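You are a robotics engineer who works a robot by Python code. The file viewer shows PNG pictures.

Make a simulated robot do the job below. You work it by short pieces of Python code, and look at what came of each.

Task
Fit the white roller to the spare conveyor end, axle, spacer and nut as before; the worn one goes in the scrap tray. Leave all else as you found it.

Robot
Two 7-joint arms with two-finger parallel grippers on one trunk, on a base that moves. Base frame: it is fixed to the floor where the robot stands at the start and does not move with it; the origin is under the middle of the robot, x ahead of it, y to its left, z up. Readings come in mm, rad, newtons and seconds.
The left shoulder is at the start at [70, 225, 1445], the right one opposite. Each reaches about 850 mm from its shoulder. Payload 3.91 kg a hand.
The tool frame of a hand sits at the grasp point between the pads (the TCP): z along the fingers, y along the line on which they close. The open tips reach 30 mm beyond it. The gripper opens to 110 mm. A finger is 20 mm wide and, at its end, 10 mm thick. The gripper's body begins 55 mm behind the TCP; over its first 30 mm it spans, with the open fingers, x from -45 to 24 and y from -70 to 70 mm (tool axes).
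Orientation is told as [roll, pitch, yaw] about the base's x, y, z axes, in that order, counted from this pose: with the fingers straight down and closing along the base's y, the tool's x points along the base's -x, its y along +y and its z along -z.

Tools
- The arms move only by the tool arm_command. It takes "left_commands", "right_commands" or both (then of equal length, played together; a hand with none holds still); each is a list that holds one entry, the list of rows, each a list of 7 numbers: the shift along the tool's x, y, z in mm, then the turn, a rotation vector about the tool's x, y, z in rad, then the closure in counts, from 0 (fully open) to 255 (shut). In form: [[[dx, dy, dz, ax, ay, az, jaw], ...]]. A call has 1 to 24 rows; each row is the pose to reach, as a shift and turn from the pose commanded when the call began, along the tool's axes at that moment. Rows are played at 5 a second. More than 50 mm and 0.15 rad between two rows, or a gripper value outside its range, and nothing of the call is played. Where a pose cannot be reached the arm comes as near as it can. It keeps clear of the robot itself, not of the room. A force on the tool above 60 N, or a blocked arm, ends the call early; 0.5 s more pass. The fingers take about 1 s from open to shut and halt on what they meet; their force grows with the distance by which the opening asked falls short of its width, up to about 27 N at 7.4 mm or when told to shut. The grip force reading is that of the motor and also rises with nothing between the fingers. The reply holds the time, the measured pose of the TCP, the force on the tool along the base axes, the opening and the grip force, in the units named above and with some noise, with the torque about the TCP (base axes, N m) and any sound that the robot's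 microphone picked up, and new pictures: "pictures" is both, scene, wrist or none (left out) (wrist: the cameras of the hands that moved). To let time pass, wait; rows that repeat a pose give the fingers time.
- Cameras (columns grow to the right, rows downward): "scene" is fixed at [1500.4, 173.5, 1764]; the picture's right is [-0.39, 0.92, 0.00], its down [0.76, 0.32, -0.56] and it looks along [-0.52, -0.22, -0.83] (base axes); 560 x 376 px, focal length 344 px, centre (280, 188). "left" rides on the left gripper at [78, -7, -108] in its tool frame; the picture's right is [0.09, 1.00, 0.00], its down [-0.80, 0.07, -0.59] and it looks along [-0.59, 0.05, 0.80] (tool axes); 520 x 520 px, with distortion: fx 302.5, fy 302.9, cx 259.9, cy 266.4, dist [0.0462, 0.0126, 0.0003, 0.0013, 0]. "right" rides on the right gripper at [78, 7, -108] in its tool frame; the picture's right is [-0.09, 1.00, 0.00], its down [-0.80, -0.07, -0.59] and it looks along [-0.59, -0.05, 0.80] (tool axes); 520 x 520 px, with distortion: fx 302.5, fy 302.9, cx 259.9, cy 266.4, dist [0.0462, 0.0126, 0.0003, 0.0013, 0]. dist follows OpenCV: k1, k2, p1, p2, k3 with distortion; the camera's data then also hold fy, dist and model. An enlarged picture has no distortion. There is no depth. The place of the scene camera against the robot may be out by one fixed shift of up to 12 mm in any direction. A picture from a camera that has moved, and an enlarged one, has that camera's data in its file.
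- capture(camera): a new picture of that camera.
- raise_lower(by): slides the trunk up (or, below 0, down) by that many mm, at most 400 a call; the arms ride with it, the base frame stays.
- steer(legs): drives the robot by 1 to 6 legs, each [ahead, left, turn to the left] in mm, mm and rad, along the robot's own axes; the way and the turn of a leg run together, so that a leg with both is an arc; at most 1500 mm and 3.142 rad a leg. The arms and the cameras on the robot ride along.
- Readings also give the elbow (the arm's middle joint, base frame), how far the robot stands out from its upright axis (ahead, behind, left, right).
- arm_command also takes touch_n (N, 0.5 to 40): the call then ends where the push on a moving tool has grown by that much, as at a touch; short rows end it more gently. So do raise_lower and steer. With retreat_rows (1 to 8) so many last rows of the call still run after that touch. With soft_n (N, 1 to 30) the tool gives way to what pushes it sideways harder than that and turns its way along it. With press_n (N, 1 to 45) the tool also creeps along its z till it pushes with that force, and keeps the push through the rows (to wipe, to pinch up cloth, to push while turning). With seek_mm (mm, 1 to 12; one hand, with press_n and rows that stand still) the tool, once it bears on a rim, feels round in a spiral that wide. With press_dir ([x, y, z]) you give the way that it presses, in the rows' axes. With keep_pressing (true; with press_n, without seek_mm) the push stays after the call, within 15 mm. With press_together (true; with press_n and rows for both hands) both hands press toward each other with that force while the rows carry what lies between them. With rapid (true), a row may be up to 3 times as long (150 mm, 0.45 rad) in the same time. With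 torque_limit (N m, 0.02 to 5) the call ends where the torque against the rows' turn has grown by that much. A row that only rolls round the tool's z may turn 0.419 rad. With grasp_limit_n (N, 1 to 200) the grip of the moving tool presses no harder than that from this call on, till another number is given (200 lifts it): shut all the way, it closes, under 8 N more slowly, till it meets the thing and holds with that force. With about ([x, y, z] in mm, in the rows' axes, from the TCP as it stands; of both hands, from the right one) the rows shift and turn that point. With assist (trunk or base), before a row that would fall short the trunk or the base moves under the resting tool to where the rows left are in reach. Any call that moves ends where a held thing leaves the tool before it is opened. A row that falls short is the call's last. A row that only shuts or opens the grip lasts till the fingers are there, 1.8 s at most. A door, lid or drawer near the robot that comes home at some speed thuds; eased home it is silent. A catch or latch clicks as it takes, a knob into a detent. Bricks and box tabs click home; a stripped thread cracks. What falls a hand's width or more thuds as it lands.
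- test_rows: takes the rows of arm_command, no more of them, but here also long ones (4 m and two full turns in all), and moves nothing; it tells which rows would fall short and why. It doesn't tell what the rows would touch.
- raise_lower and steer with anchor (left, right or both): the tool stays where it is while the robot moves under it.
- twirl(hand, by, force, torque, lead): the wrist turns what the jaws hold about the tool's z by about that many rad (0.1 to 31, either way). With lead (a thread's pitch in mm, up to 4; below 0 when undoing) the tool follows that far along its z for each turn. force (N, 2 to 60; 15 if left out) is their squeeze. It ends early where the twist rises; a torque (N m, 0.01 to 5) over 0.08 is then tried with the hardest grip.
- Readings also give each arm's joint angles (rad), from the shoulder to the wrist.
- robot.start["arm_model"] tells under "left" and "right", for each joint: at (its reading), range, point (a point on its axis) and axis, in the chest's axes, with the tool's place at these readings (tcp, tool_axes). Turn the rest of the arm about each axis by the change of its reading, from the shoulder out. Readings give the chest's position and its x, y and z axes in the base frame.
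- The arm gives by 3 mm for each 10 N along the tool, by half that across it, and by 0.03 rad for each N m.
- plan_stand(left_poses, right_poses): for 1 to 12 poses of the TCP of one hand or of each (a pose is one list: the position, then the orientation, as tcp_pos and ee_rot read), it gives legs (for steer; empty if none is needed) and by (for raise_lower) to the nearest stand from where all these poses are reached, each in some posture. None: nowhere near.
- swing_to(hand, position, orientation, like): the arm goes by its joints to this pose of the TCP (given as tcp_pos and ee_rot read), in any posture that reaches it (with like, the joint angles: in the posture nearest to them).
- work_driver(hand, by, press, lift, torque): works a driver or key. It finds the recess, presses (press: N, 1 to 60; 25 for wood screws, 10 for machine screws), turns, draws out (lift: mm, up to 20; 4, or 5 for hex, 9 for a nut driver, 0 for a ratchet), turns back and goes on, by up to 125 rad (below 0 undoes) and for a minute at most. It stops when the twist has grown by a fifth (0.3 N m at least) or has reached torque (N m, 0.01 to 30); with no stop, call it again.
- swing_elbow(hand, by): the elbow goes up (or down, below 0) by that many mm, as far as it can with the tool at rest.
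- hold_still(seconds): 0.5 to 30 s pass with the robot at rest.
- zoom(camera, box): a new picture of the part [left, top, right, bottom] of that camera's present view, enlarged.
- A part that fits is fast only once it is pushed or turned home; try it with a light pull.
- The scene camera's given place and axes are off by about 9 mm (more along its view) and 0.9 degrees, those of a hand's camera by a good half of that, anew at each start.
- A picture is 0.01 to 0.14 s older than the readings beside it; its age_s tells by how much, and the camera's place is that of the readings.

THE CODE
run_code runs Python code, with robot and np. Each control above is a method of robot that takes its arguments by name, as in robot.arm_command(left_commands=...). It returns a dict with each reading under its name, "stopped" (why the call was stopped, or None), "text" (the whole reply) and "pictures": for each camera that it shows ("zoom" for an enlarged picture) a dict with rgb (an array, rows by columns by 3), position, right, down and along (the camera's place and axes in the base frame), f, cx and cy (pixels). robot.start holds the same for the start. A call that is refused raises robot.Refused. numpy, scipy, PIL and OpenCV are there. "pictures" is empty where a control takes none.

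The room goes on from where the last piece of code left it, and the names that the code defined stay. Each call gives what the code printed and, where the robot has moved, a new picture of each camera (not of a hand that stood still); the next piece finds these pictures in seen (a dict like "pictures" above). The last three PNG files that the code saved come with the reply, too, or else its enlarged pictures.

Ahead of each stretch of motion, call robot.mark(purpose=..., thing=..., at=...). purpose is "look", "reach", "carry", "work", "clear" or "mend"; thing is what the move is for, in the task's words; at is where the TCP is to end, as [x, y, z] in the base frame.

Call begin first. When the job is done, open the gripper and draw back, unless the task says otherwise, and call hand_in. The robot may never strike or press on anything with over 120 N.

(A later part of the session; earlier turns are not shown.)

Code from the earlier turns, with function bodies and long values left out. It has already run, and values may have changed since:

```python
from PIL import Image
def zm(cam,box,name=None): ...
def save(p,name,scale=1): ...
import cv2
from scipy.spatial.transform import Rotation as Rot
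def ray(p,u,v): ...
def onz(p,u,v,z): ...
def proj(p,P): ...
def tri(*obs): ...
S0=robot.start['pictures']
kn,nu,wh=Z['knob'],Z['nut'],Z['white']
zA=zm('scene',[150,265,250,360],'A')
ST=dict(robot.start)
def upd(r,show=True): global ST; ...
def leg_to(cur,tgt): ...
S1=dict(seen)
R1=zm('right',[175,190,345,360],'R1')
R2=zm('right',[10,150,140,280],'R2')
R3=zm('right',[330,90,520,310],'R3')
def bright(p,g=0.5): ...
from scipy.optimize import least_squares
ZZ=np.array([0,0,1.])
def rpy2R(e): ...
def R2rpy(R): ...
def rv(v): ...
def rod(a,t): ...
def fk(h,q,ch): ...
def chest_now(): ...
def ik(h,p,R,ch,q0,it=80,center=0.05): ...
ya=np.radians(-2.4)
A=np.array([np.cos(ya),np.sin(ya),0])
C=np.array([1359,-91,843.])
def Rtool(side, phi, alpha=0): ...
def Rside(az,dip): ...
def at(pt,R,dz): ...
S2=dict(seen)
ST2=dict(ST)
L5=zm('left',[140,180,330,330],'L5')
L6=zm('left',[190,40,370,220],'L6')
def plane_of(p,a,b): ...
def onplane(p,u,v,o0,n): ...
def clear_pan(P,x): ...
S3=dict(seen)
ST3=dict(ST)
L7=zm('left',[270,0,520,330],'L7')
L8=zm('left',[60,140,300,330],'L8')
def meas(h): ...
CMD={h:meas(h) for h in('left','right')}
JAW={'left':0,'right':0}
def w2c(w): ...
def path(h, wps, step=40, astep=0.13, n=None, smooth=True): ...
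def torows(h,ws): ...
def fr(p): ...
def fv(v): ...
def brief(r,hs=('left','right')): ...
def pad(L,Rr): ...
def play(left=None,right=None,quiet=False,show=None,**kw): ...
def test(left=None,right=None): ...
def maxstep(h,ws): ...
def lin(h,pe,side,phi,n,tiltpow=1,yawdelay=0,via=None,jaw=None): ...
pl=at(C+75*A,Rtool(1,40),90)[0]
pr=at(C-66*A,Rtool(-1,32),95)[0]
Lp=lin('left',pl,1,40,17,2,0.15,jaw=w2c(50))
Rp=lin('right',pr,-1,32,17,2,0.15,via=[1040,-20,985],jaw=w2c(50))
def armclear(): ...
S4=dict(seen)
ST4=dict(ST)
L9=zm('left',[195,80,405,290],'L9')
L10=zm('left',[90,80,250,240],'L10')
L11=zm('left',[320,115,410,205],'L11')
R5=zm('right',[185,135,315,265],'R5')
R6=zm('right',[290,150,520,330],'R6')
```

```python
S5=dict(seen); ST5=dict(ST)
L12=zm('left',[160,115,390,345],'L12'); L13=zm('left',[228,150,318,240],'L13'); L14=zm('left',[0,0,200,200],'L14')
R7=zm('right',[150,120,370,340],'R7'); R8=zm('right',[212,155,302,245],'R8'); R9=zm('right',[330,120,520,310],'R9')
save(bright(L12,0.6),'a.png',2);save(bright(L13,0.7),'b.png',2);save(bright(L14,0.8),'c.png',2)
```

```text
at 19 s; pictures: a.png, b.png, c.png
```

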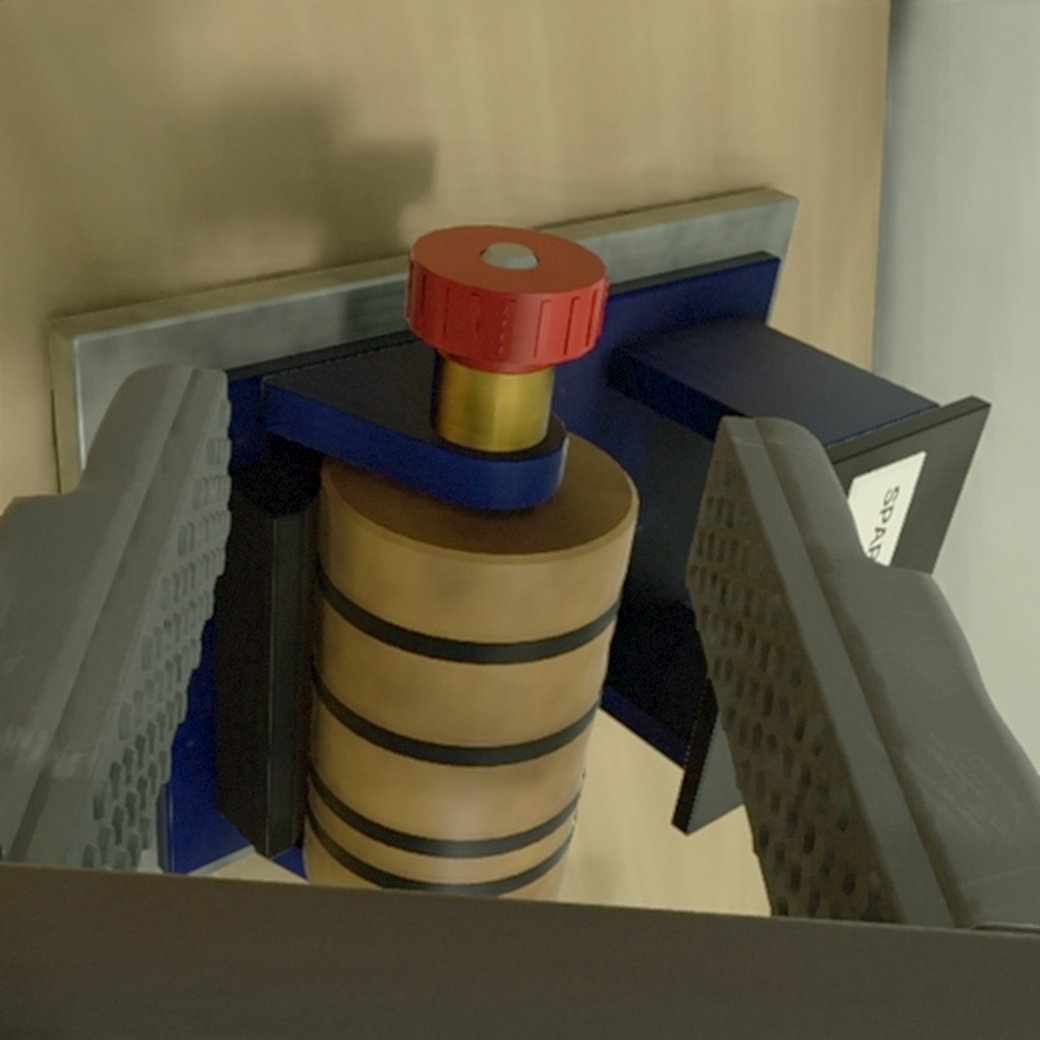

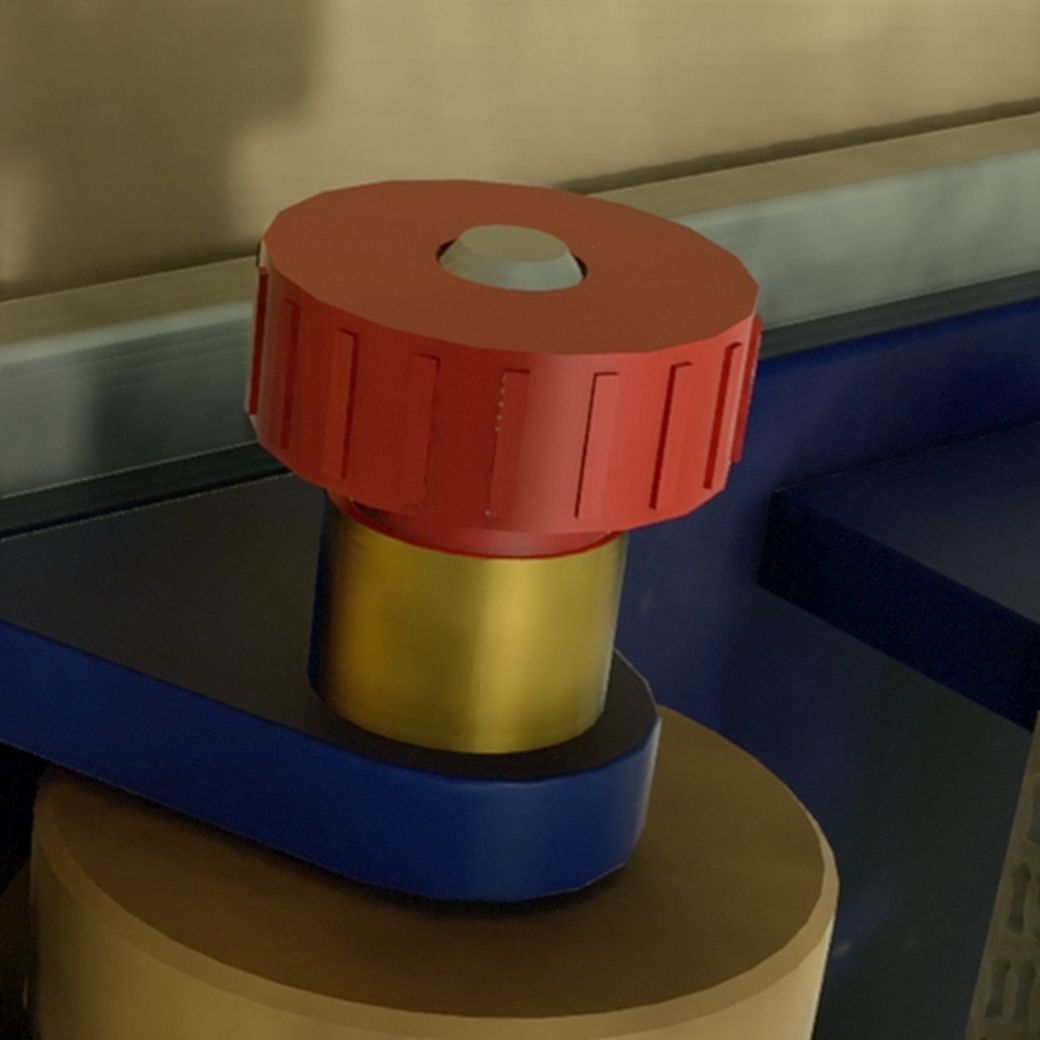

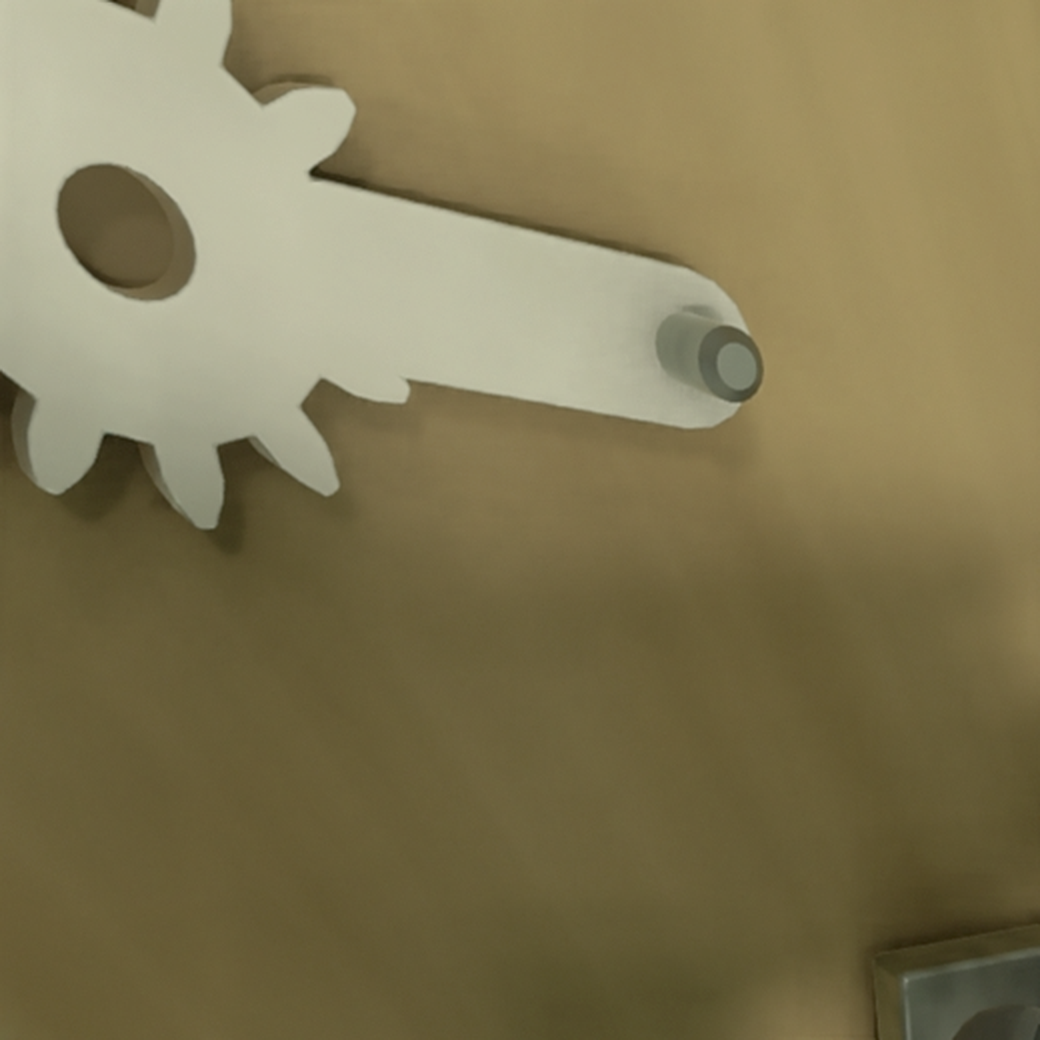

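```python
save(bright(R7,0.55),'a.png',2);save(bright(R8,0.5),'b.png',2);save(bright(R9,0.8),'c.png',2)
```

```text
at 19 s; pictures: a.png, b.png, c.png
```

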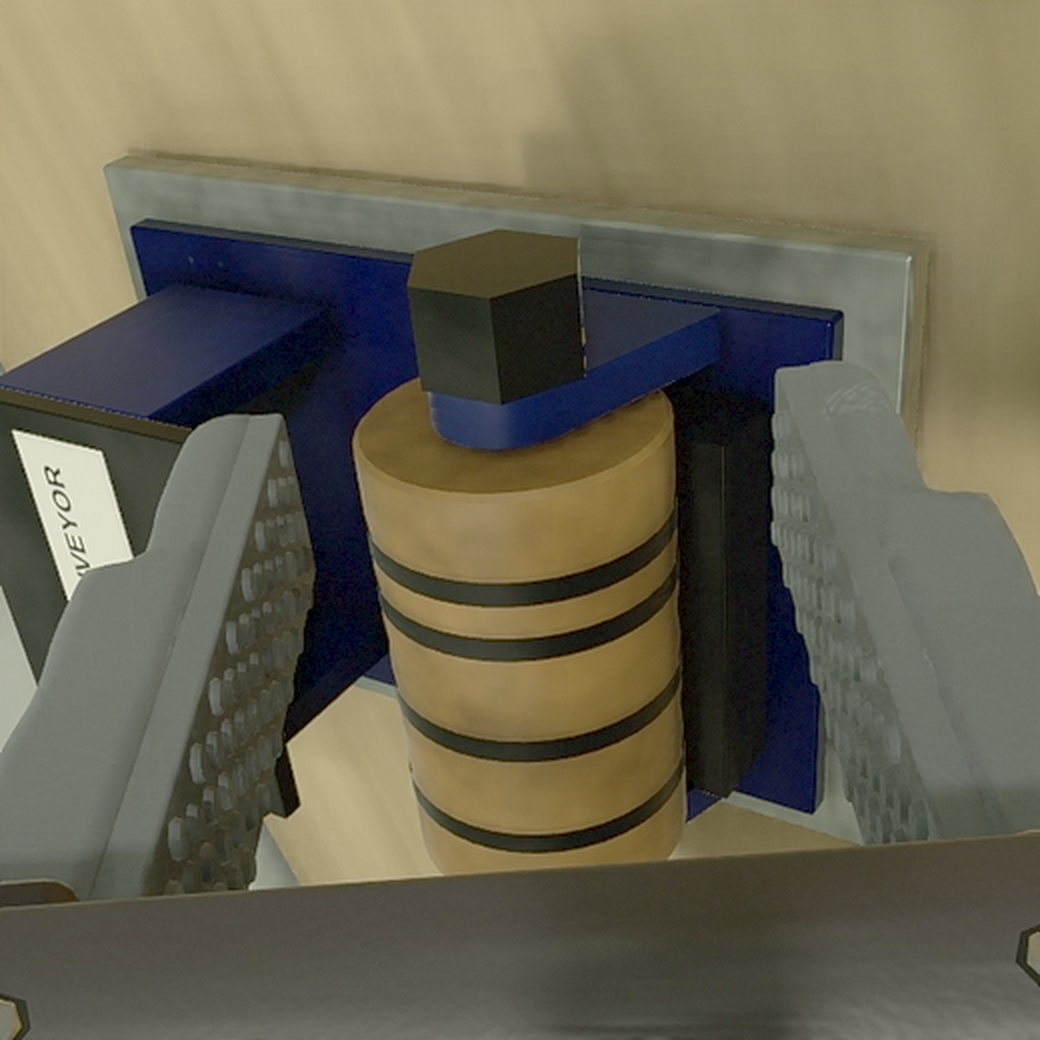

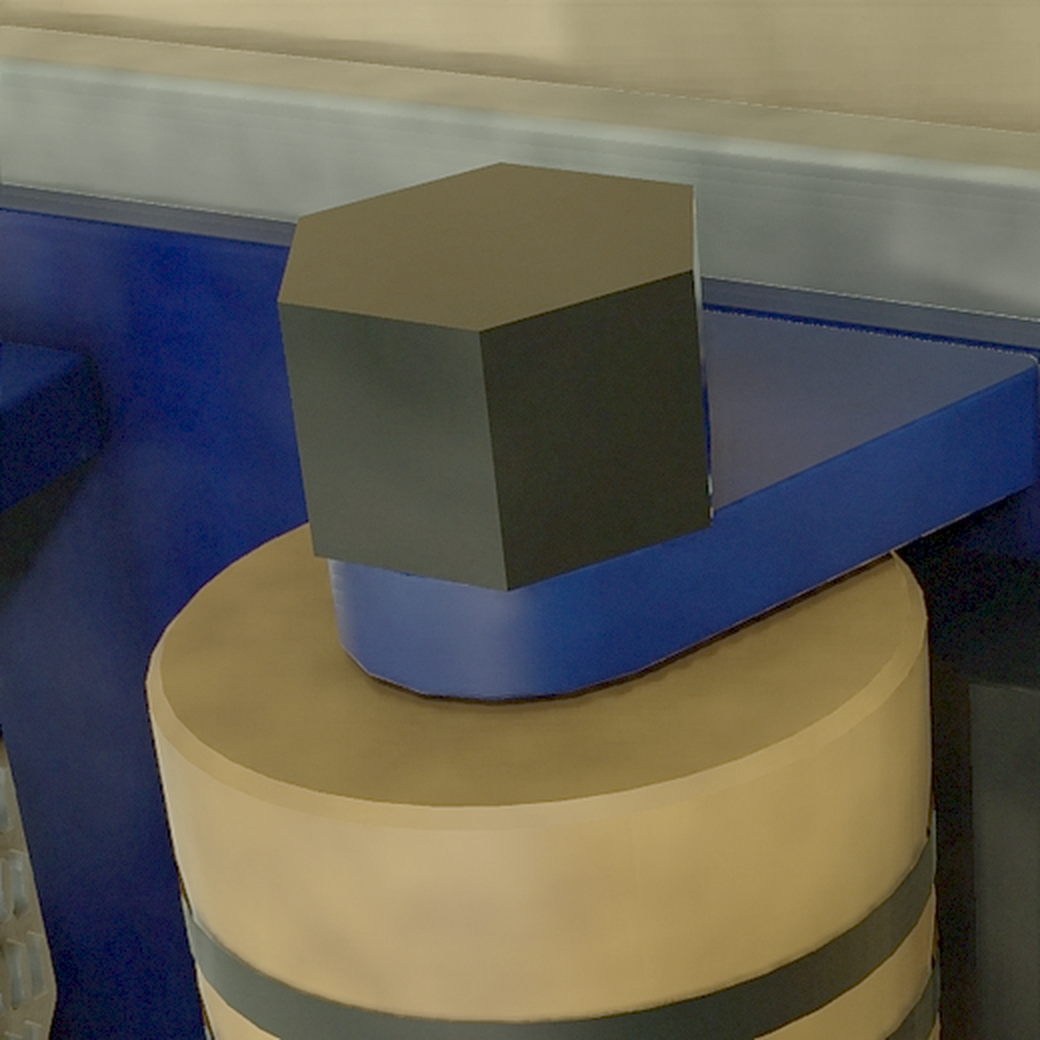

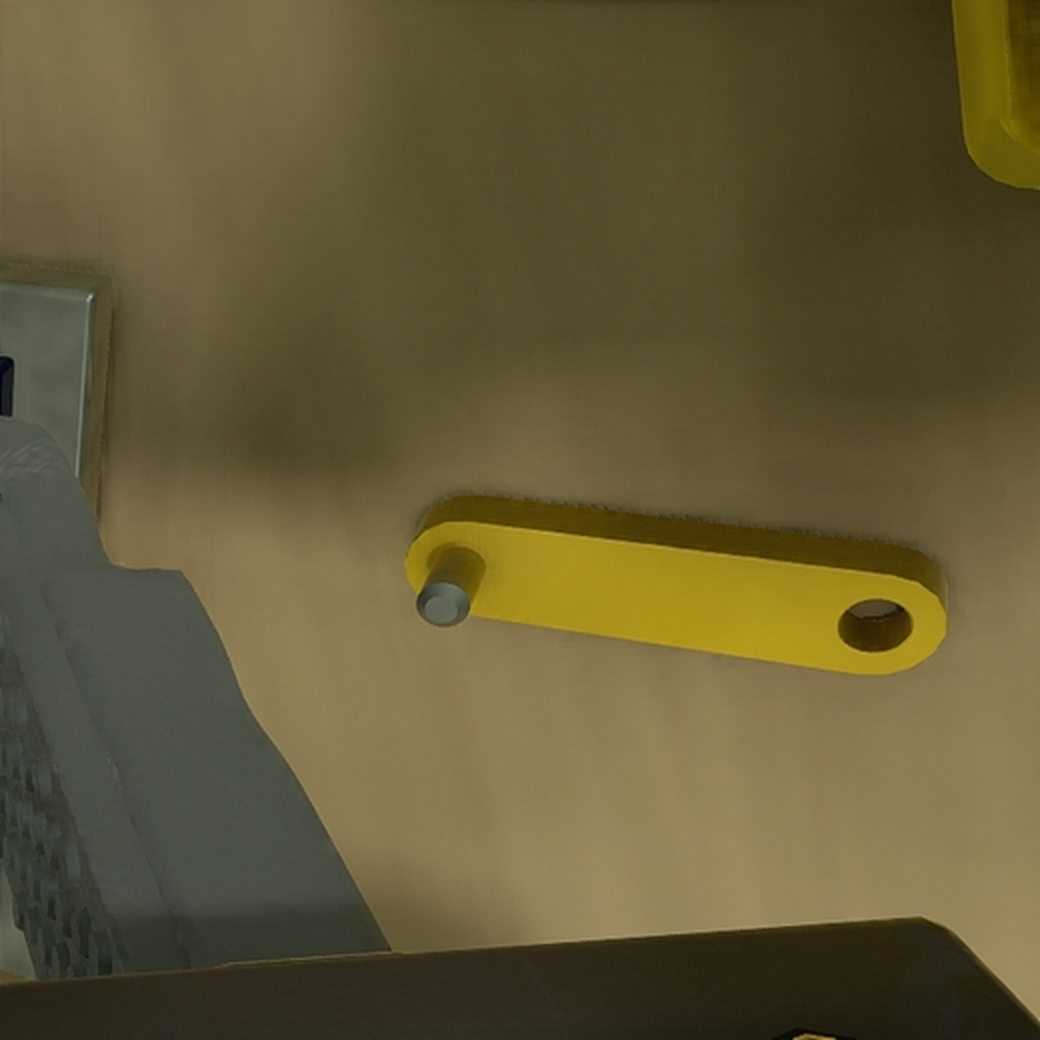

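```python
save(bright(L10,0.8),'a.png',2);save(bright(R6,0.6),'b.png',2);save(bright(L7,0.8),'c.png',2)
```

```text
at 19 s; pictures: a.png, b.png, c.png
```

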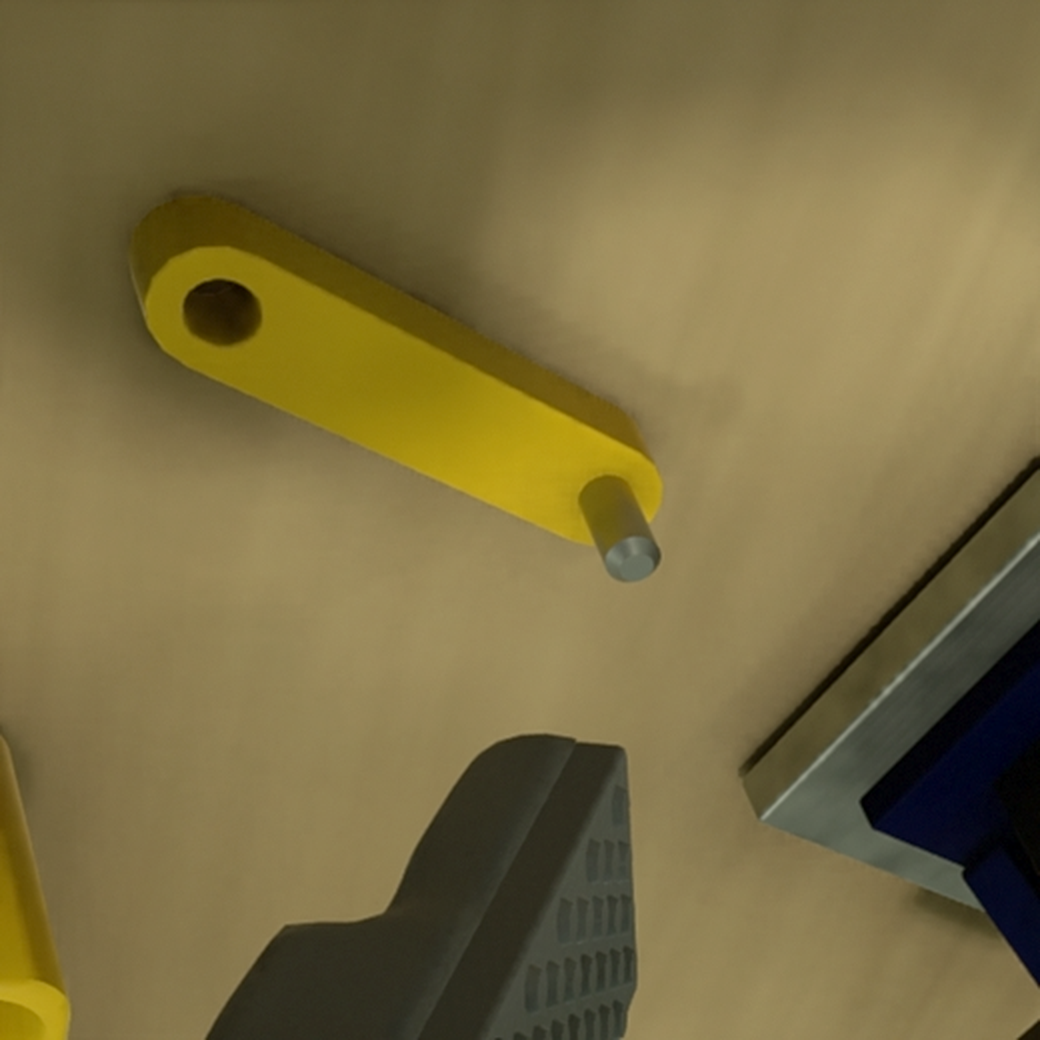

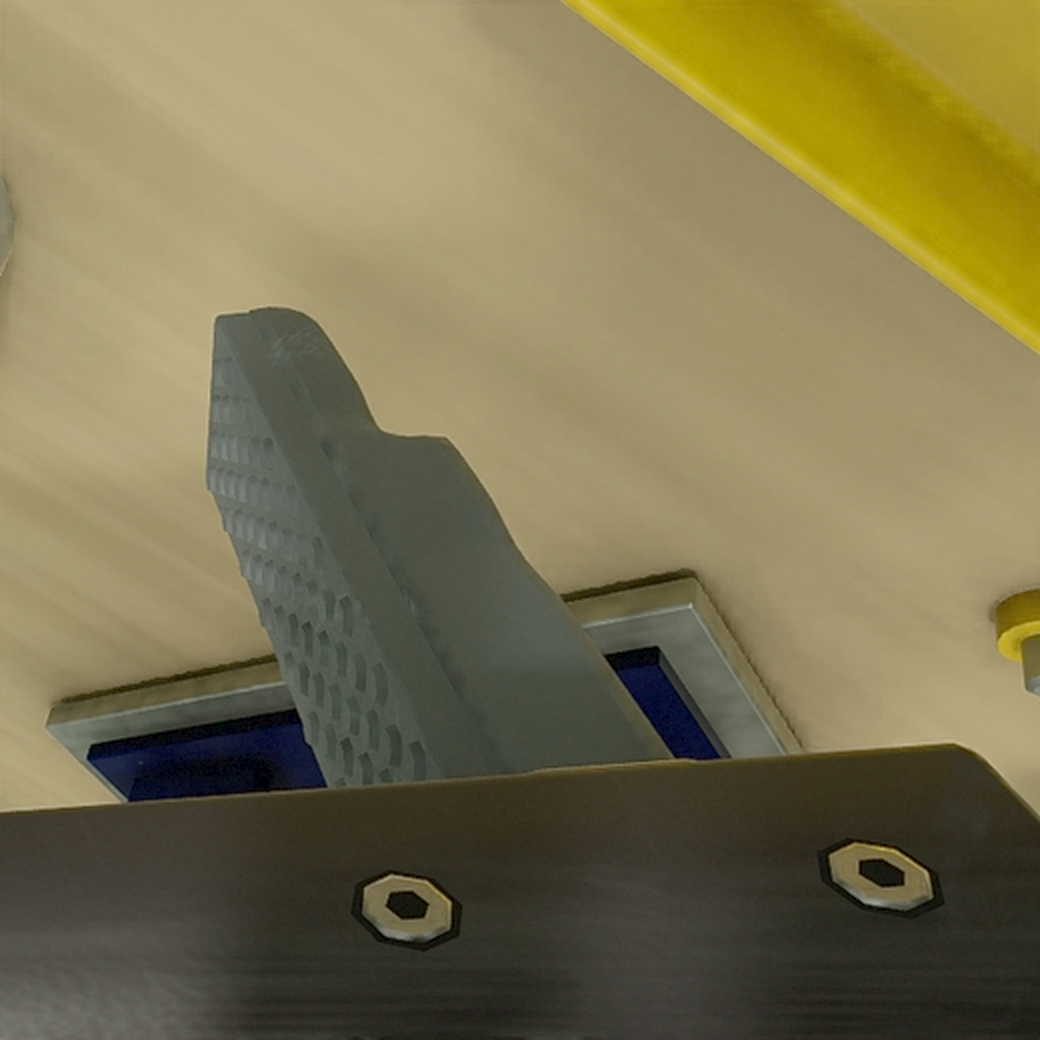

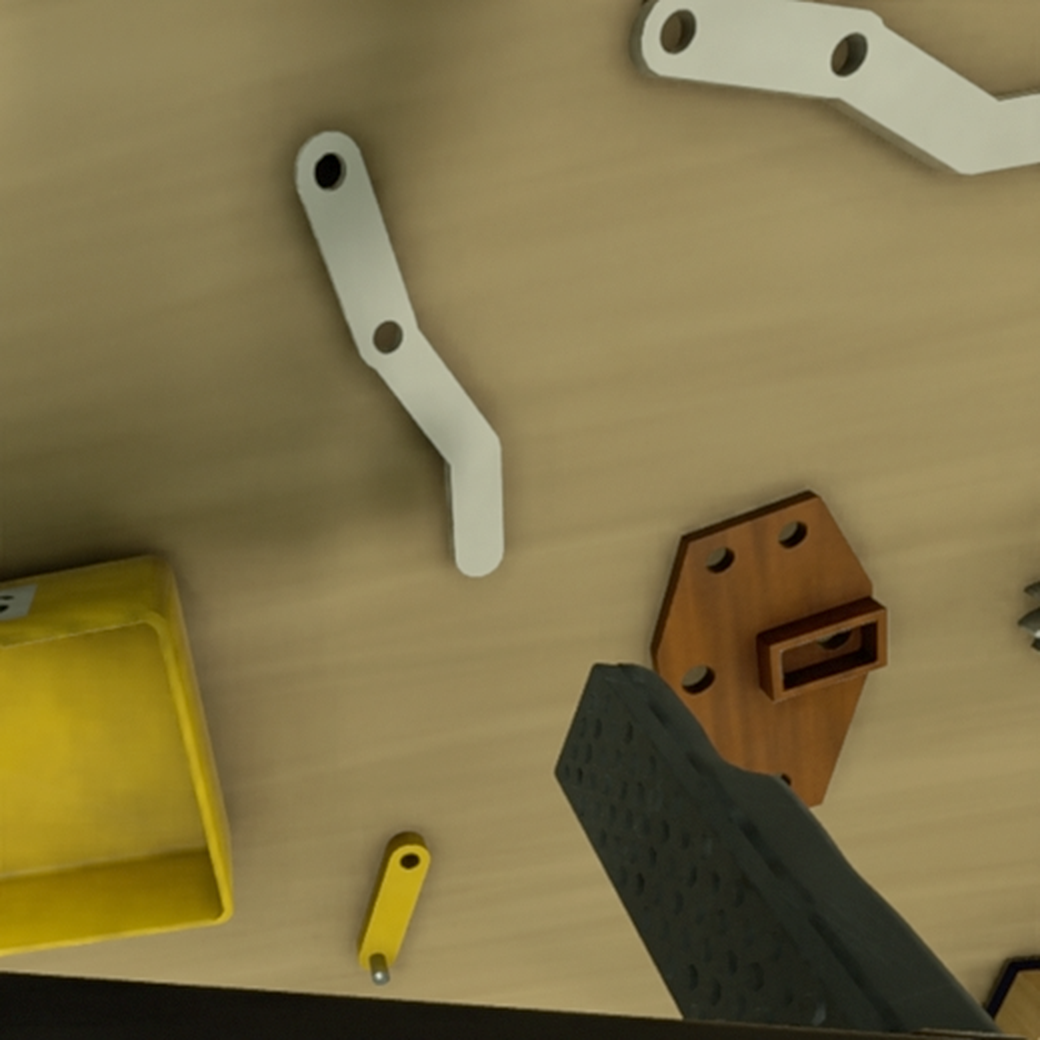

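```python
# views: name -> (picture, camera, stop id, display scale)
V={'nu':(nu,'scene',0,2),'kn':(kn,'scene',0,2),'zA':(zA,'scene',0,3),'wh':(wh,'scene',0,2),
'R1':(R1,'right',1,2),'R2':(R2,'right',1,2),'R3':(R3,'right',1,2),'R5':(R5,'right',4,2),'R6':(R6,'right',4,2),'R7':(R7,'right',5,2),'R8':(R8,'right',5,2),'R9':(R9,'right',5,2),
'L5':(L5,'left',2,2),'L6':(L6,'left',2,2),'L7':(L7,'left',3,2),'L8':(L8,'left',3,1),'L9':(L9,'left',4,2),'L10':(L10,'left',4,2),'L11':(L11,'left',4,2),'L12':(L12,'left',5,2),'L13':(L13,'left',5,2),'L14':(L14,'left',5,2)}
for k in ('L12','L13','L14','R7','R8','R9'): print(k,V[k][0]['position'],V[k][0]['along'].tolist())
print(S5['left']['position'],ST5['left_tcp_pos'],ST5['left_ee_rot'])
OB={
'gfh':dict(nu=(1056,538),R1=(552,198),L5=(139,587),L9=(66,622),R6=(693,604),R7=(912,256)),
'gfn':dict(kn=(884,695),R1=(974,537),L5=(597,626),L9=(591,81),L12=(73,336)),
'gbh':dict(zA=(680,159),R1=(38,701),R6=(46,725),R7=(104,167)),
'gbn':dict(zA=(383,619),L9=(911,495),L12=(798,198)),
'bfh':dict(nu=(947,562),R1=(554,275),L9=(149,627),R6=(660,660),R7=(837,321)),
'bfn':dict(kn=(847,570),R1=(914,558),L9=(591,194),R7=(814,813)),
'bbh':dict(R1=(94,716),R6=(86,759),R7=(131,228)),
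'bbn':dict(zA=(435,596),L9=(879,526),L12=(780,260)),
'h0':dict(nu=(798,270),R1=(385,410),R8=(692,269),L9=(242,844)),
'h1':dict(nu=(733,214),R1=(357,476),R8=(481,332),L9=(297,906)),
'h2':dict(nu=(637,166),R1=(305,526),R8=(279,301),L9=(332,913)),
'h3':dict(R8=(300,217),R1=(288,508),nu=(605,174)),
'h4':dict(R8=(502,162)),
'h5':dict(R8=(694,185),L9=(240,803),R1=(364,398)),
'i1':dict(nu=(667,334),R1=(427,526),R8=(507,590)),
'i2':dict(R8=(314,555),L9=(390,863)),
'i0':dict(R8=(710,524)),
'tip':dict(L13=(512,244),kn=(372,587)),
'pin':dict(zA=(1404,675),R1=(871,137),L5=(240,454),L7=(380,977),L10=(634,566),R9=(442,609)),
'yhole':dict(zA=(1581,765),R3=(213,406),L5=(233,269),L7=(409,860),L10=(222,312),R9=(875,625)),
'white':dict(wh=(545,243),R2=(384,649),R5=(390,803)),
'wpin':dict(L5=(851,612),L14=(737,366)),'whole':dict(L5=(904,453),L14=(126,231)),
'k1':dict(R3=(819,164),L6=(216,438),L7=(720,559)),'k2':dict(R3=(904,180),L6=(304,389),L7=(793,533)),'k3':dict(R3=(688,330),L6=(265,632),L7=(697,679)),'k4':dict(R3=(656,545),L6=(451,799)),
'lab1':dict(zA=(390,483),L9=(980,741),L12=(991,404)),'lab2':dict(zA=(843,286),L9=(558,911),L12=(688,834)),'lab3':dict(zA=(603,162),L9=(683,947))}
FO=[('L12',226,372,1,-1,49.8),('L12',722,418,1,1,49.8),('L10',624,746,1,-1,70.9),('L9',727,638,1,1,70.9),('L7',594,664,1,1,110),('L8',177,165,1,-1,110),
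('L12',686,582,-1,1,49.8),('L9',681,803,-1,1,70.9),('L7',555,770,-1,1,110),('L8',187,245,-1,-1,110),('L10',636,986,-1,-1,70.9),
('R7',281,415,1,-1,49.9),('R7',776,370,1,1,49.9),('R6',216,316,1,1,70.9),('R5',32,599,1,-1,70.9),('R3',357,481,1,1,109.9),('R7',315,575,-1,-1,49.9),('R6',207,487,-1,1,70.9),('R5',99,860,-1,-1,70.9),('R3',335,645,-1,1,109.9)]
def camR(p): return Rot.from_matrix(np.column_stack([p['right'],p['down'],p['along']])).as_matrix()
MT={}
for h in('left','right'):
    ts=[];Rs=[]
    for S,s in((S2,ST2),(S3,ST3),(S4,ST4),(S5,ST5)):
        Rt=rpy2R(s[h+'_ee_rot']);ts.append(Rt.T@(S[h]['position']-s[h+'_tcp_pos']));Rs.append(Rt.T@camR(S[h]))
    print(np.array(ts)); MT[h]=(np.mean(ts,0),Rot.from_matrix(np.array(Rs)).mean().as_matrix())
def corr(p,c,extra=None):
    Rc=camR(p);q=dict(p);pos=p['position']+Rc@c[:3];Rn=Rc@rv(c[3:])
    if extra is not None: pos=pos+extra[:3];Rn=Rn@rv(extra[3:])
    q.update(position=pos,right=Rn[:,0],down=Rn[:,1],along=Rn[:,2]);return q
def intool(p,h):
    q=dict(p);q.update(position=MT[h][0],right=MT[h][1][:,0],down=MT[h][1][:,1],along=MT[h][1][:,2]);return q
def runBA():
    global CAL,G,PT
    free=[k for k in OB if k[0] not in 'gbhi' and k!='tip']
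    stops=sorted({(v[1],v[2]) for v in V.values() if v[1]!='scene'})
    g0=dict(cx=1359,cy=-91,cz=843,yaw=ya,gw=60,gf=50,gb=-120,gz=-38,bw=50,bf=40,bb=-110,bz=-33,hr=13.9,ha=0,ho=-66,hi=-50,tip=78,fx=9,fz=30,fy=0,fx2=9)
    gk=list(g0)
    x0=np.r_[np.zeros(18),np.zeros(6*len(stops)),[g0[k] for k in gk],np.concatenate([tri(*[(V[v][0],u[0]/V[v][3],u[1]/V[v][3]) for v,u in OB[k].items()])[0] for k in free])]
    def unpack(x):
        cal={c:x[6*i:6*i+6] for i,c in enumerate(('left','right','scene'))}
        ex={s:x[18+6*i:24+6*i] for i,s in enumerate(stops)};o=18+6*len(stops)
        g=dict(zip(gk,x[o:o+len(gk)]));P=dict(zip(free,x[o+len(gk):].reshape(-1,3)))
        a=np.array([np.cos(g['yaw']),np.sin(g['yaw']),0]);f=np.cross(ZZ,a);c=np.array([g['cx'],g['cy'],g['cz']])
        for pl_ in 'gb':
            for fb in 'fb':
                for s,sg in(('h',-1),('n',1)): P[pl_+fb+s]=c+a*sg*g[pl_+'w']+f*g[pl_+fb]+ZZ*g[pl_+'z']
        for i in range(6):
            d=g['hr']*(f*np.cos(g['ha']+i*np.pi/3)+ZZ*np.sin(g['ha']+i*np.pi/3));P['h%d'%i]=c+a*g['ho']+d;P['i%d'%i]=c+a*g['hi']+d
        P['tip']=c+a*g['tip']
        return cal,ex,g,P
    def res(x,verbose=False):
        cal,ex,g,P=unpack(x);out=[]
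        CV={k:corr(v[0],cal[v[1]],ex.get((v[1],v[2]))) for k,v in V.items()}
        for k,o in OB.items():
            for v,u in o.items():
                p=CV[v];d=np.linalg.norm(P[k]-p['position']);e=(proj(p,P[k])-np.array(u)/V[v][3])
                sg=np.hypot(0.6,0.15*p['f']/d);out+=list(e/sg)
                if verbose and np.linalg.norm(e/sg)>2: print('  ',k,v,e*V[v][3])
        for v,u,w,sx,sy,wd_ in FO:
            p=corr(intool(V[v][0],V[v][1]),cal[V[v][1]]);e=proj(p,[g['fx'] if sx>0 else -g['fx2'],sy*(wd_/2+g['fy']),g['fz']])-np.array([u,w])/V[v][3];out+=list(e/2)
            if verbose and np.linalg.norm(e/2)>1.5: print('  fing',v,sx,sy,e*V[v][3])
        for c,(a,b) in(('left',(3,.006)),('right',(3,.006)),('scene',(9,.012))): out+=list(cal[c][:3]/a)+list(cal[c][3:]/b)
        for s,e in ex.items(): out+=list(e[:3]/(0.3 if s[1]>=3 else 0.8))+list(e[3:]/0.0012)
        out+=[(g['fx']-g['fx2'])/0.6,(g['fz']-30)/1.5]
        return np.array(out)
    s=least_squares(res,x0,x_scale='jac',max_nfev=15)
    CAL,ex,G,PT=unpack(s.x);res(s.x,True)
    sd=np.sqrt(np.diag(np.linalg.inv(s.jac.T@s.jac)))
    print('rms',np.sqrt(np.mean(s.fun**2)));print(CAL,sd[:12]);print({k:round(float(v),3) for k,v in G.items()});print(sd[18+6*len(stops):][:4]);print({k:PT[k].round(1) for k in free});print(ex)
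runBA()
```

```text
L12 [1517.    36.1  990.9] [-0.6144, -0.532, -0.5826]
L13 [1517.    36.1  990.9] [-0.6144, -0.532, -0.5826]
L14 [1517.    36.1  990.9] [-0.6144, -0.532, -0.5826]
R7 [1220.2   28.9 1012.9] [0.5701, -0.4941, -0.6563]
R8 [1220.2   28.9 1012.9] [0.5701, -0.4941, -0.6563]
R9 [1220.2   28.9 1012.9] [0.5701, -0.4941, -0.6563]
[1517.    36.1  990.9] [1435.9, -34.1, 912.4] [0.698, 0.003, 3.101]
[[  77.148   -5.769 -109.023]
 [  77.82    -7.046 -108.022]
 [  78.276   -6.027 -109.761]
 [  78.42    -5.959 -107.156]]
[[  77.136    7.34  -109.323]
 [  78.342    5.982 -109.122]
 [  76.735    6.164 -108.718]
 [  79.154    6.415 -107.243]]
   bfh R7 [-3.503  3.222]
   bfn L9 [-1.822 -2.972]
   h1 L9 [-6.362 -2.668]
   i2 L9 [3.035 2.203]
  fing L12 -1 1 [-0.518 -7.059]
  fing R6 -1 1 [ 0.146 -7.164]
rms 0.7467127160916256
{'left': array([-2.274,  2.423, 10.023,  0.002,  0.002, -0.009]), 'right': array([-1.318,  3.258,  2.831,  0.   , -0.001,  0.007]), 'scene': array([ 3.796, -4.601, -9.318,  0.002, -0.008,  0.003])} [0.291 0.627 0.722 0.002 0.002 0.001 0.32  0.539 0.731 0.002 0.002 0.001]
{'cx': 1359.647, 'cy': -96.191, 'cz': 844.687, 'yaw': -0.045, 'gw': 59.55, 'gf': 49.549, 'gb': -119.442, 'gz': -37.18, 'bw': 50.124, 'bf': 40.102, 'bb': -109.49, 'bz': -31.239, 'hr': 13.967, 'ha': 0.004, 'ho': -66.591, 'hi': -50.647, 'tip': 77.608, 'fx': 9.788, 'fz': 30.361, 'fy': 0.889, 'fx2': 9.593}
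[0.298 0.504 0.735 0.001]
{'pin': array([1334.5,    3.7,  816.7]), 'yhole': array([1334.7,   46.9,  805.6]), 'white': array([1147.2, -131.2,  882.3]), 'wpin': array([1486.6,  -36.6,  814. ]), 'whole': array([1495.2,    7.1,  805.5]), 'k1': array([1390.4,  154. ,  804. ]), 'k2': array([1406.2,  163.1,  803.9]), 'k3': array([1399.7,  120.1,  804.3]), 'k4': array([1438.3,   89.1,  804.4]), 'lab1': array([1394.4, -207.7,  869. ]), 'lab2': array([1318.1, -139.4,  869.1]), 'lab3': array([1315., -204.,  869.])}
{('left', 2): array([-0.009,  0.341, -0.936,  0.001,  0.   ,  0.   ]), ('left', 3): array([ 0.074,  0.071,  0.072, -0.   ,  0.001, -0.   ]), ('left', 4): array([ 0.098,  0.091, -0.075, -0.   , -0.   ,  0.001]), ('left', 5): array([-0.262, -0.058,  0.102,  0.   , -0.   , -0.001]), ('right', 1): array([ 0.191, -0.027,  0.957, -0.001, -0.   ,  0.   ]), ('right', 4): array([-0.125, -0.066, -0.438,  0.002, -0.   , -0.001]), ('right', 5): array([ 0.19 , -0.087,  0.325, -0.001, -0.   ,  0.001])}
at 19 s; pictures: none, as the robot has not moved
```

```python
ya=float(G['yaw']);A=np.array([np.cos(ya),np.sin(ya),0]);F=np.cross(ZZ,A);C=np.array([G['cx'],G['cy'],844.3]);T=800
print(ya,fr(PT['white']))
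for S in (S0,S1,S2,S3): print(S['left']['position'],S['right']['position'],np.linalg.norm(S['left']['position']-S['right']['position']))
for i in range(3):
    c=robot.capture(camera='left'); print(c['text'],c['pictures']['left']['position'],list(c.keys()))
print(MT)
for lo in(0,-10,-20):
    test([(*at(C+72*A,Rtool(1,f),17),140) for f in list(range(55,lo-1,-5))])
test(None,[(*at(C-62*A,Rtool(-1,30),20),140),(*at(C-130*A,Rtool(-1,30),20),140),(*at(C-200*A,Rtool(-1,30),20),140)])
test([(*at(C+72*A,Rtool(1,f),17),140) for f in (55,40,30,20,0,-10)],[(*at(C-62*A,Rtool(-1,30),20),140)])
```

```text
-0.04470513194523787 [-210.712  -44.459   38.003]
[ 209.2  107.  1161.2] [ 441.4 -273.6 1108.6] 448.9320215801052
[1302.   515.4 1162.6] [1193.5   80.6 1109.2] 451.30350098353983
[1423.8  226.8 1163.5] [1034.8    7.  1109.6] 450.0424979932451
[1244.3  238.3 1062.2] [ 871.8   -8.6 1010.1] 449.92251555128917
taken [1517.    36.1  990.9] ['stopped', 'text', 'taken', 'pictures']
taken [1517.    36.1  990.9] ['stopped', 'text', 'taken', 'pictures']
taken [1517.    36.1  990.9] ['stopped', 'text', 'taken', 'pictures']
{'left': (array([  77.916,   -6.201, -108.49 ]), array([[ 0.088, -0.801, -0.592],
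       [ 0.996,  0.071,  0.053],
       [-0.   , -0.594,  0.804]])), 'right': (array([  77.842,    6.475, -108.601]), array([[-0.088, -0.801, -0.592],
       [ 0.996, -0.071, -0.052],
       [-0.001, -0.594,  0.804]]))}
every row is in reach
every row is in reach
every row is in reach
every row is in reach
every row is in reach
at 19 s; pictures: scene
```

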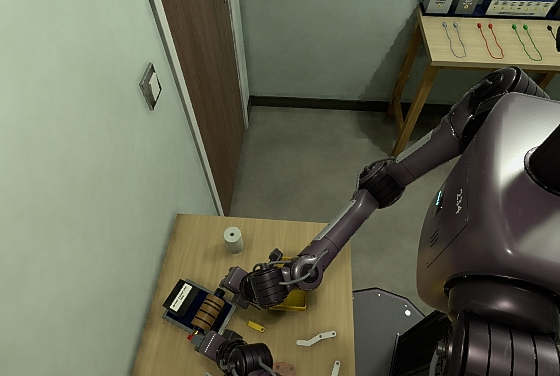

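```python
MT['left']=(np.array([77.7,-6.8,-108.4]),MT['left'][1]); MT['right']=(np.array([77.7,6.8,-108.4]),MT['right'][1])
import io,contextlib
with contextlib.redirect_stdout(io.StringIO()): runBA()
print(CAL,{k:round(float(v),3) for k,v in G.items()})
def tcp_of(p,h):
    Rt=camR(p)@MT[h][1].T; return p['position']-Rt@MT[h][0],Rt
def mcam(h): return tcp_of(robot.capture(camera=h)['pictures'][h],h)
for h in('left','right'):
    p,R=mcam(h); print(h,fr(p),fr(CMD[h][0]),fr(meas(h)[0]),fv(Rot.from_matrix(R@CMD[h][1].T).as_rotvec()), 'start',tcp_of(S3[h],h)[0]-ST3[h+'_tcp_pos'])
ch=chest_now()
q=ST4['left_joint angles']
for w in Lp[11:]: q=ik('left',w[0],w[1],ch,q,it=8,center=0)[0]
print(q,ST['left_joint angles'])
q=ST['left_joint angles']
for f in (45,50,55,45,35,25,15,5,-5,-15,-25):
    p,R=at(C+72*A,Rtool(1,f),17); q,e1,e2,P=ik('left',p,R,ch,q,it=14,center=0); print(f,q.round(2),round(e1,1),P[3].round(),P[4].round(),round(clear_pan(P,p)))
for lo in(-25,-30,-35):
    test([(*at(C+72*A,Rtool(1,f),17),140) for f in list(range(55,lo-1,-5))])
```

```text
{'left': array([-1.535,  2.465,  9.733,  0.002,  0.001, -0.008]), 'right': array([-1.614,  3.493,  2.567,  0.   , -0.001,  0.008]), 'scene': array([  3.165,  -5.24 , -10.233,   0.001,  -0.007,   0.004])} {'cx': 1359.732, 'cy': -96.478, 'cz': 845.04, 'yaw': -0.046, 'gw': 59.589, 'gf': 49.597, 'gb': -119.475, 'gz': -37.203, 'bw': 50.161, 'bf': 40.142, 'bb': -109.518, 'bz': -31.256, 'hr': 13.975, 'ha': 0.004, 'ho': -66.647, 'hi': -50.693, 'tip': 77.643, 'fx': 9.73, 'fz': 30.065, 'fy': 0.856, 'fx2': 9.634}
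left [73.869 64.071 67.872] [73.958 63.219 67.644] [73.402 65.437 68.1  ] [-0.    -0.001 -0.   ] start [-0.206  0.033 -0.318]
right [-67.225  55.792  80.06 ] [-67.02   55.313  79.265] [-65.752  56.81   80.8  ] [0.001 0.002 0.   ] start [-1.     0.653  0.698]
[-0.184  0.796 -0.234  1.879 -0.402 -0.711 -0.563] [-0.208, 0.805, -0.223, 1.904, -0.393, -0.716, -0.562]
45 [-0.01  0.66 -0.41  1.58 -0.18 -0.55 -0.78] 0.0 [1537.  373. 1104.] [1469.  110. 1017.] 21
50 [-0.05  0.66 -0.43  1.57 -0.06 -0.46 -0.83] 0.0 [1537.  382. 1103.] [1464.  125. 1002.] 24
55 [-0.08  0.65 -0.45  1.55  0.05 -0.36 -0.87] 0.0 [1533.  389. 1101.] [1459.  138.  987.] 27
45 [-0.01  0.67 -0.41  1.58 -0.18 -0.55 -0.77] 0.0 [1538.  373. 1105.] [1469.  110. 1017.] 21
35 [ 0.09  0.64 -0.36  1.54 -0.46 -0.71 -0.65] 0.0 [1533.  348. 1103.] [1478.   74. 1044.] 17
25 [ 0.21  0.56 -0.3   1.44 -0.77 -0.85 -0.55] 0.0 [1516.  315. 1098.] [1486.   33. 1064.] 20
15 [ 0.36  0.47 -0.25  1.27 -1.04 -0.99 -0.46] 0.0 [1493.  274. 1099.] [1492.  -11. 1077.] 29
5 [ 0.53  0.37 -0.2   1.03 -1.25 -1.12 -0.4 ] 0.0 [1469.  227. 1113.] [1496.  -55. 1081.] 50
-5 [ 0.72  0.3  -0.19  0.69 -1.34 -1.23 -0.41] 0.0 [1450.  180. 1143.] [1497.  -95. 1078.] 75
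-15 [ 0.95  0.22 -0.21  0.26 -1.17 -1.3  -0.62] 0.0 [1429.  133. 1192.] [1489. -120. 1074.] 106
-25 [ 1.02  0.13 -0.04  0.08 -0.49 -1.54 -1.28] 0.0 [1406.  119. 1208.] [1452. -124. 1065.] 134
every row is in reach
every row is in reach
left hand would fall short: row 19 (row 19: the arm is stretched; short by 3.0 mm and 0.122 rad; the last pose is in reach with the trunk moved by -100.0 mm; with assist the robot looks for a place from which the rows are in reach)
at 19 s; pictures: scene
```

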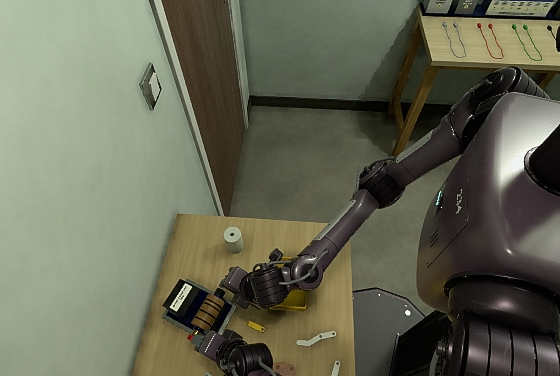

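```python
ya=float(G['yaw']);A=np.array([np.cos(ya),np.sin(ya),0]);F=np.cross(ZZ,A);C=np.array([G['cx'],G['cy'],844.6])
robot.mark(purpose='reach',thing='nut',at=[float(x) for x in at(C+72*A,Rtool(1,60),19)[0]])
r=upd(robot.swing_elbow(hand='left',by=-55),False); brief(r); armclear()
ch=chest_now();q=ST['left_joint angles']
for f in (45,50,55,60,45,35,25,15,5,-5,-15,-20):
    p,R=at(C+72*A,Rtool(1,f),19); q,e1,e2,P=ik('left',p,R,ch,q,it=14,center=0); print(f,q.round(2),round(e1,1),P[3].round(),P[4].round(),round(clear_pan(P,p)))
for h in('left','right'):
    p,R=mcam(h); print(h,fr(p),fr(CMD[h][0]),fv(Rot.from_matrix(R@CMD[h][1].T).as_rotvec()))
```

```text
l t=20.2 tcp(frame) [72.8 64.6 67.9] err [-1.   1.   0.6] [ 0.     0.    -0.001] F [-0.7  0.8  0.8] M [ 0.03  0.   -0.01] w 49.8 g 0.0
r t=20.2 tcp(frame) [-65.6  56.7  80.1] err [1.6 1.2 1.1] [ 0.001  0.002 -0.   ] F [0.1 0.  0. ] M [-0.01  0.02 -0.05] w 49.9 g 0.0
L q [-0.274, 0.48, 0.021, 1.897, -0.475, -0.794, -0.88] elbow [1491.0, 433.1, 1082.3] panel clear 39 R q [0.536, -0.15, -1.264, 1.239, 0.471, -1.396, -0.7] chest [1131.3, 439.6, 1345.6]
45 [-0.1   0.44 -0.15  1.59 -0.25 -0.59 -1.05] 0.0 [1483.  395. 1072.] [1462.  116. 1011.] 40
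50 [-0.14  0.44 -0.16  1.58 -0.16 -0.48 -1.09] 0.0 [1482.  405. 1072.] [1458.  130.  998.] 43
55 [-0.17  0.43 -0.17  1.56 -0.09 -0.36 -1.13] 0.0 [1480.  413. 1072.] [1454.  142.  985.] 45
60 [-0.19  0.42 -0.18  1.54 -0.03 -0.24 -1.16] 0.0 [1476.  419. 1071.] [1450.  152.  971.] 47
45 [-0.1   0.45 -0.15  1.59 -0.25 -0.59 -1.04] 0.0 [1485.  394. 1073.] [1463.  116. 1011.] 40
35 [-0.    0.43 -0.12  1.55 -0.46 -0.8  -0.94] 0.0 [1481.  367. 1071.] [1472.   84. 1034.] 39
25 [ 0.12  0.36 -0.06  1.47 -0.7  -0.99 -0.86] 0.0 [1466.  332. 1069.] [1479.   47. 1051.] 43
15 [ 0.26  0.28  0.02  1.32 -0.91 -1.19 -0.8 ] 0.0 [1445.  290. 1072.] [1485.    7. 1061.] 56
5 [ 0.42  0.2   0.1   1.12 -1.04 -1.38 -0.78] 0.0 [1425.  247. 1085.] [1487.  -31. 1062.] 76
-5 [ 0.58  0.16  0.14  0.88 -1.06 -1.54 -0.8 ] 0.0 [1416.  206. 1108.] [1485.  -67. 1060.] 94
-15 [ 0.76  0.16  0.11  0.57 -0.95 -1.61 -0.89] 0.0 [1416.  166. 1143.] [1479.  -99. 1059.] 107
-20 [ 0.87  0.16  0.05  0.38 -0.81 -1.6  -1.  ] 0.0 [1415.  145. 1168.] [1472. -113. 1060.] 115
left [73.094 64.269 66.643] [73.8   63.572 67.344] [ 0.001  0.001 -0.001]
right [-67.066  55.73   79.353] [-67.17   55.531  78.965] [ 0.001  0.002 -0.001]
at 20 s; pictures: scene
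```

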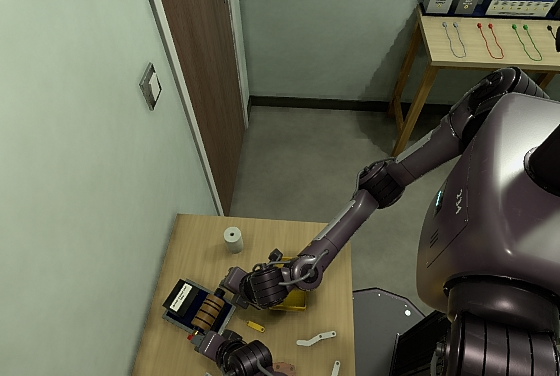

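```python
for h in('left','right'): CMD[h]=(0.5*(mcam(h)[0]+CMD[h][0]),CMD[h][1])
DZ=19
Lp=path('left',[(*at(C+72*A,Rtool(1,52),50),w2c(44)),(*at(C+72*A,Rtool(1,58),DZ),w2c(40))],n=8)
Rp=path('right',[(*at(C-63*A,Rtool(-1,30),50),w2c(42)),(*at(C-62.3*A,Rtool(-1,30),DZ),w2c(36))],n=8)
robot.mark(purpose='reach',thing='nut and axle head',at=[float(x) for x in Lp[-1][0]])
r=play(Lp,Rp); armclear()
def chk(hs=('left','right')):
    for h in hs:
        p,R=mcam(h); print(h,'cam-tcp',fr(p).round(2),'minus cmd',fv(p-CMD[h][0]).round(2),fv(Rot.from_matrix(R@CMD[h][1].T).as_rotvec()),'grip pt',fr(p+DZ*R[:,2]).round(2))
chk()
L15=zm('left',[180,130,360,310],'L15'); R10=zm('right',[170,130,350,310],'R10')
def draw(p,h,curves,name,scale=2,g=0.6):
    im=cv2.resize(bright(p,g),None,fx=scale,fy=scale,interpolation=cv2.INTER_CUBIC); q=corr(p,CAL[h]) if h else p
    for c in curves:
        uv=proj(q,np.atleast_2d(c))*scale
        for u in uv: cv2.circle(im,(int(round(u[0]*4)),int(round(u[1]*4))),6,(0,255,0),-1,cv2.LINE_AA,2)
    Image.fromarray(im).save(name)
def circ(c,ax,r,n=24):
    ax=np.array(ax,float);e1=np.cross(ax,[0.3,0.5,0.8]);e1/=np.linalg.norm(e1);e2=np.cross(ax,e1);t=np.linspace(0,2*np.pi,n,endpoint=False)
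    return np.array(c)+r*(np.outer(np.cos(t),e1)+np.outer(np.sin(t),e2))
draw(L15,'left',[PT['tip'],circ(C+76.3*A,A,14)],'a.png'); draw(R10,'right',[PT['h%d'%i] for i in range(6)],'b.png')
```

```text
l t=24.9 tcp(frame) [72.9 17.2  9.7] err [ 0.9  1.1 -0.4] [ 0.002 -0.005  0.003] F [-0.1  0.5  0. ] M [ 0.03 -0.01  0.01] w 40.6 g 0.1
r t=24.9 tcp(frame) [-62.2   8.9  17.9] err [ 0.1 -0.6  1.4] [-0.     0.001 -0.001] F [-0.2  0.6 -0.7] M [-0.03 -0.   -0.02] w 35.0 g 0.0
   !! None {"left joints allow a turn about the tool's z of": [2.618, -1.92], "right joints allow a turn about the tool's z of": [0.0, -1.396]}
L q [-0.202, 0.414, -0.161, 1.574, -0.049, -0.302, -1.161] elbow [1472.6, 423.5, 1069.4] panel clear 48 R q [0.709, -0.215, -1.257, 0.862, -0.234, -1.15, -0.026] chest [1131.5, 436.9, 1345.3]
left cam-tcp [72.7  15.26 10.84] minus cmd [ 0.7  -0.86  0.77] [ 0.005 -0.006  0.002] grip pt [72.8  -0.81  0.69]
right cam-tcp [-61.87   8.38  17.51] minus cmd [ 0.43 -1.12  1.06] [-0.002  0.    -0.   ] grip pt [-61.88  -1.15   1.08]
at 25 s; pictures: scene, right, left, a.png, b.png
```

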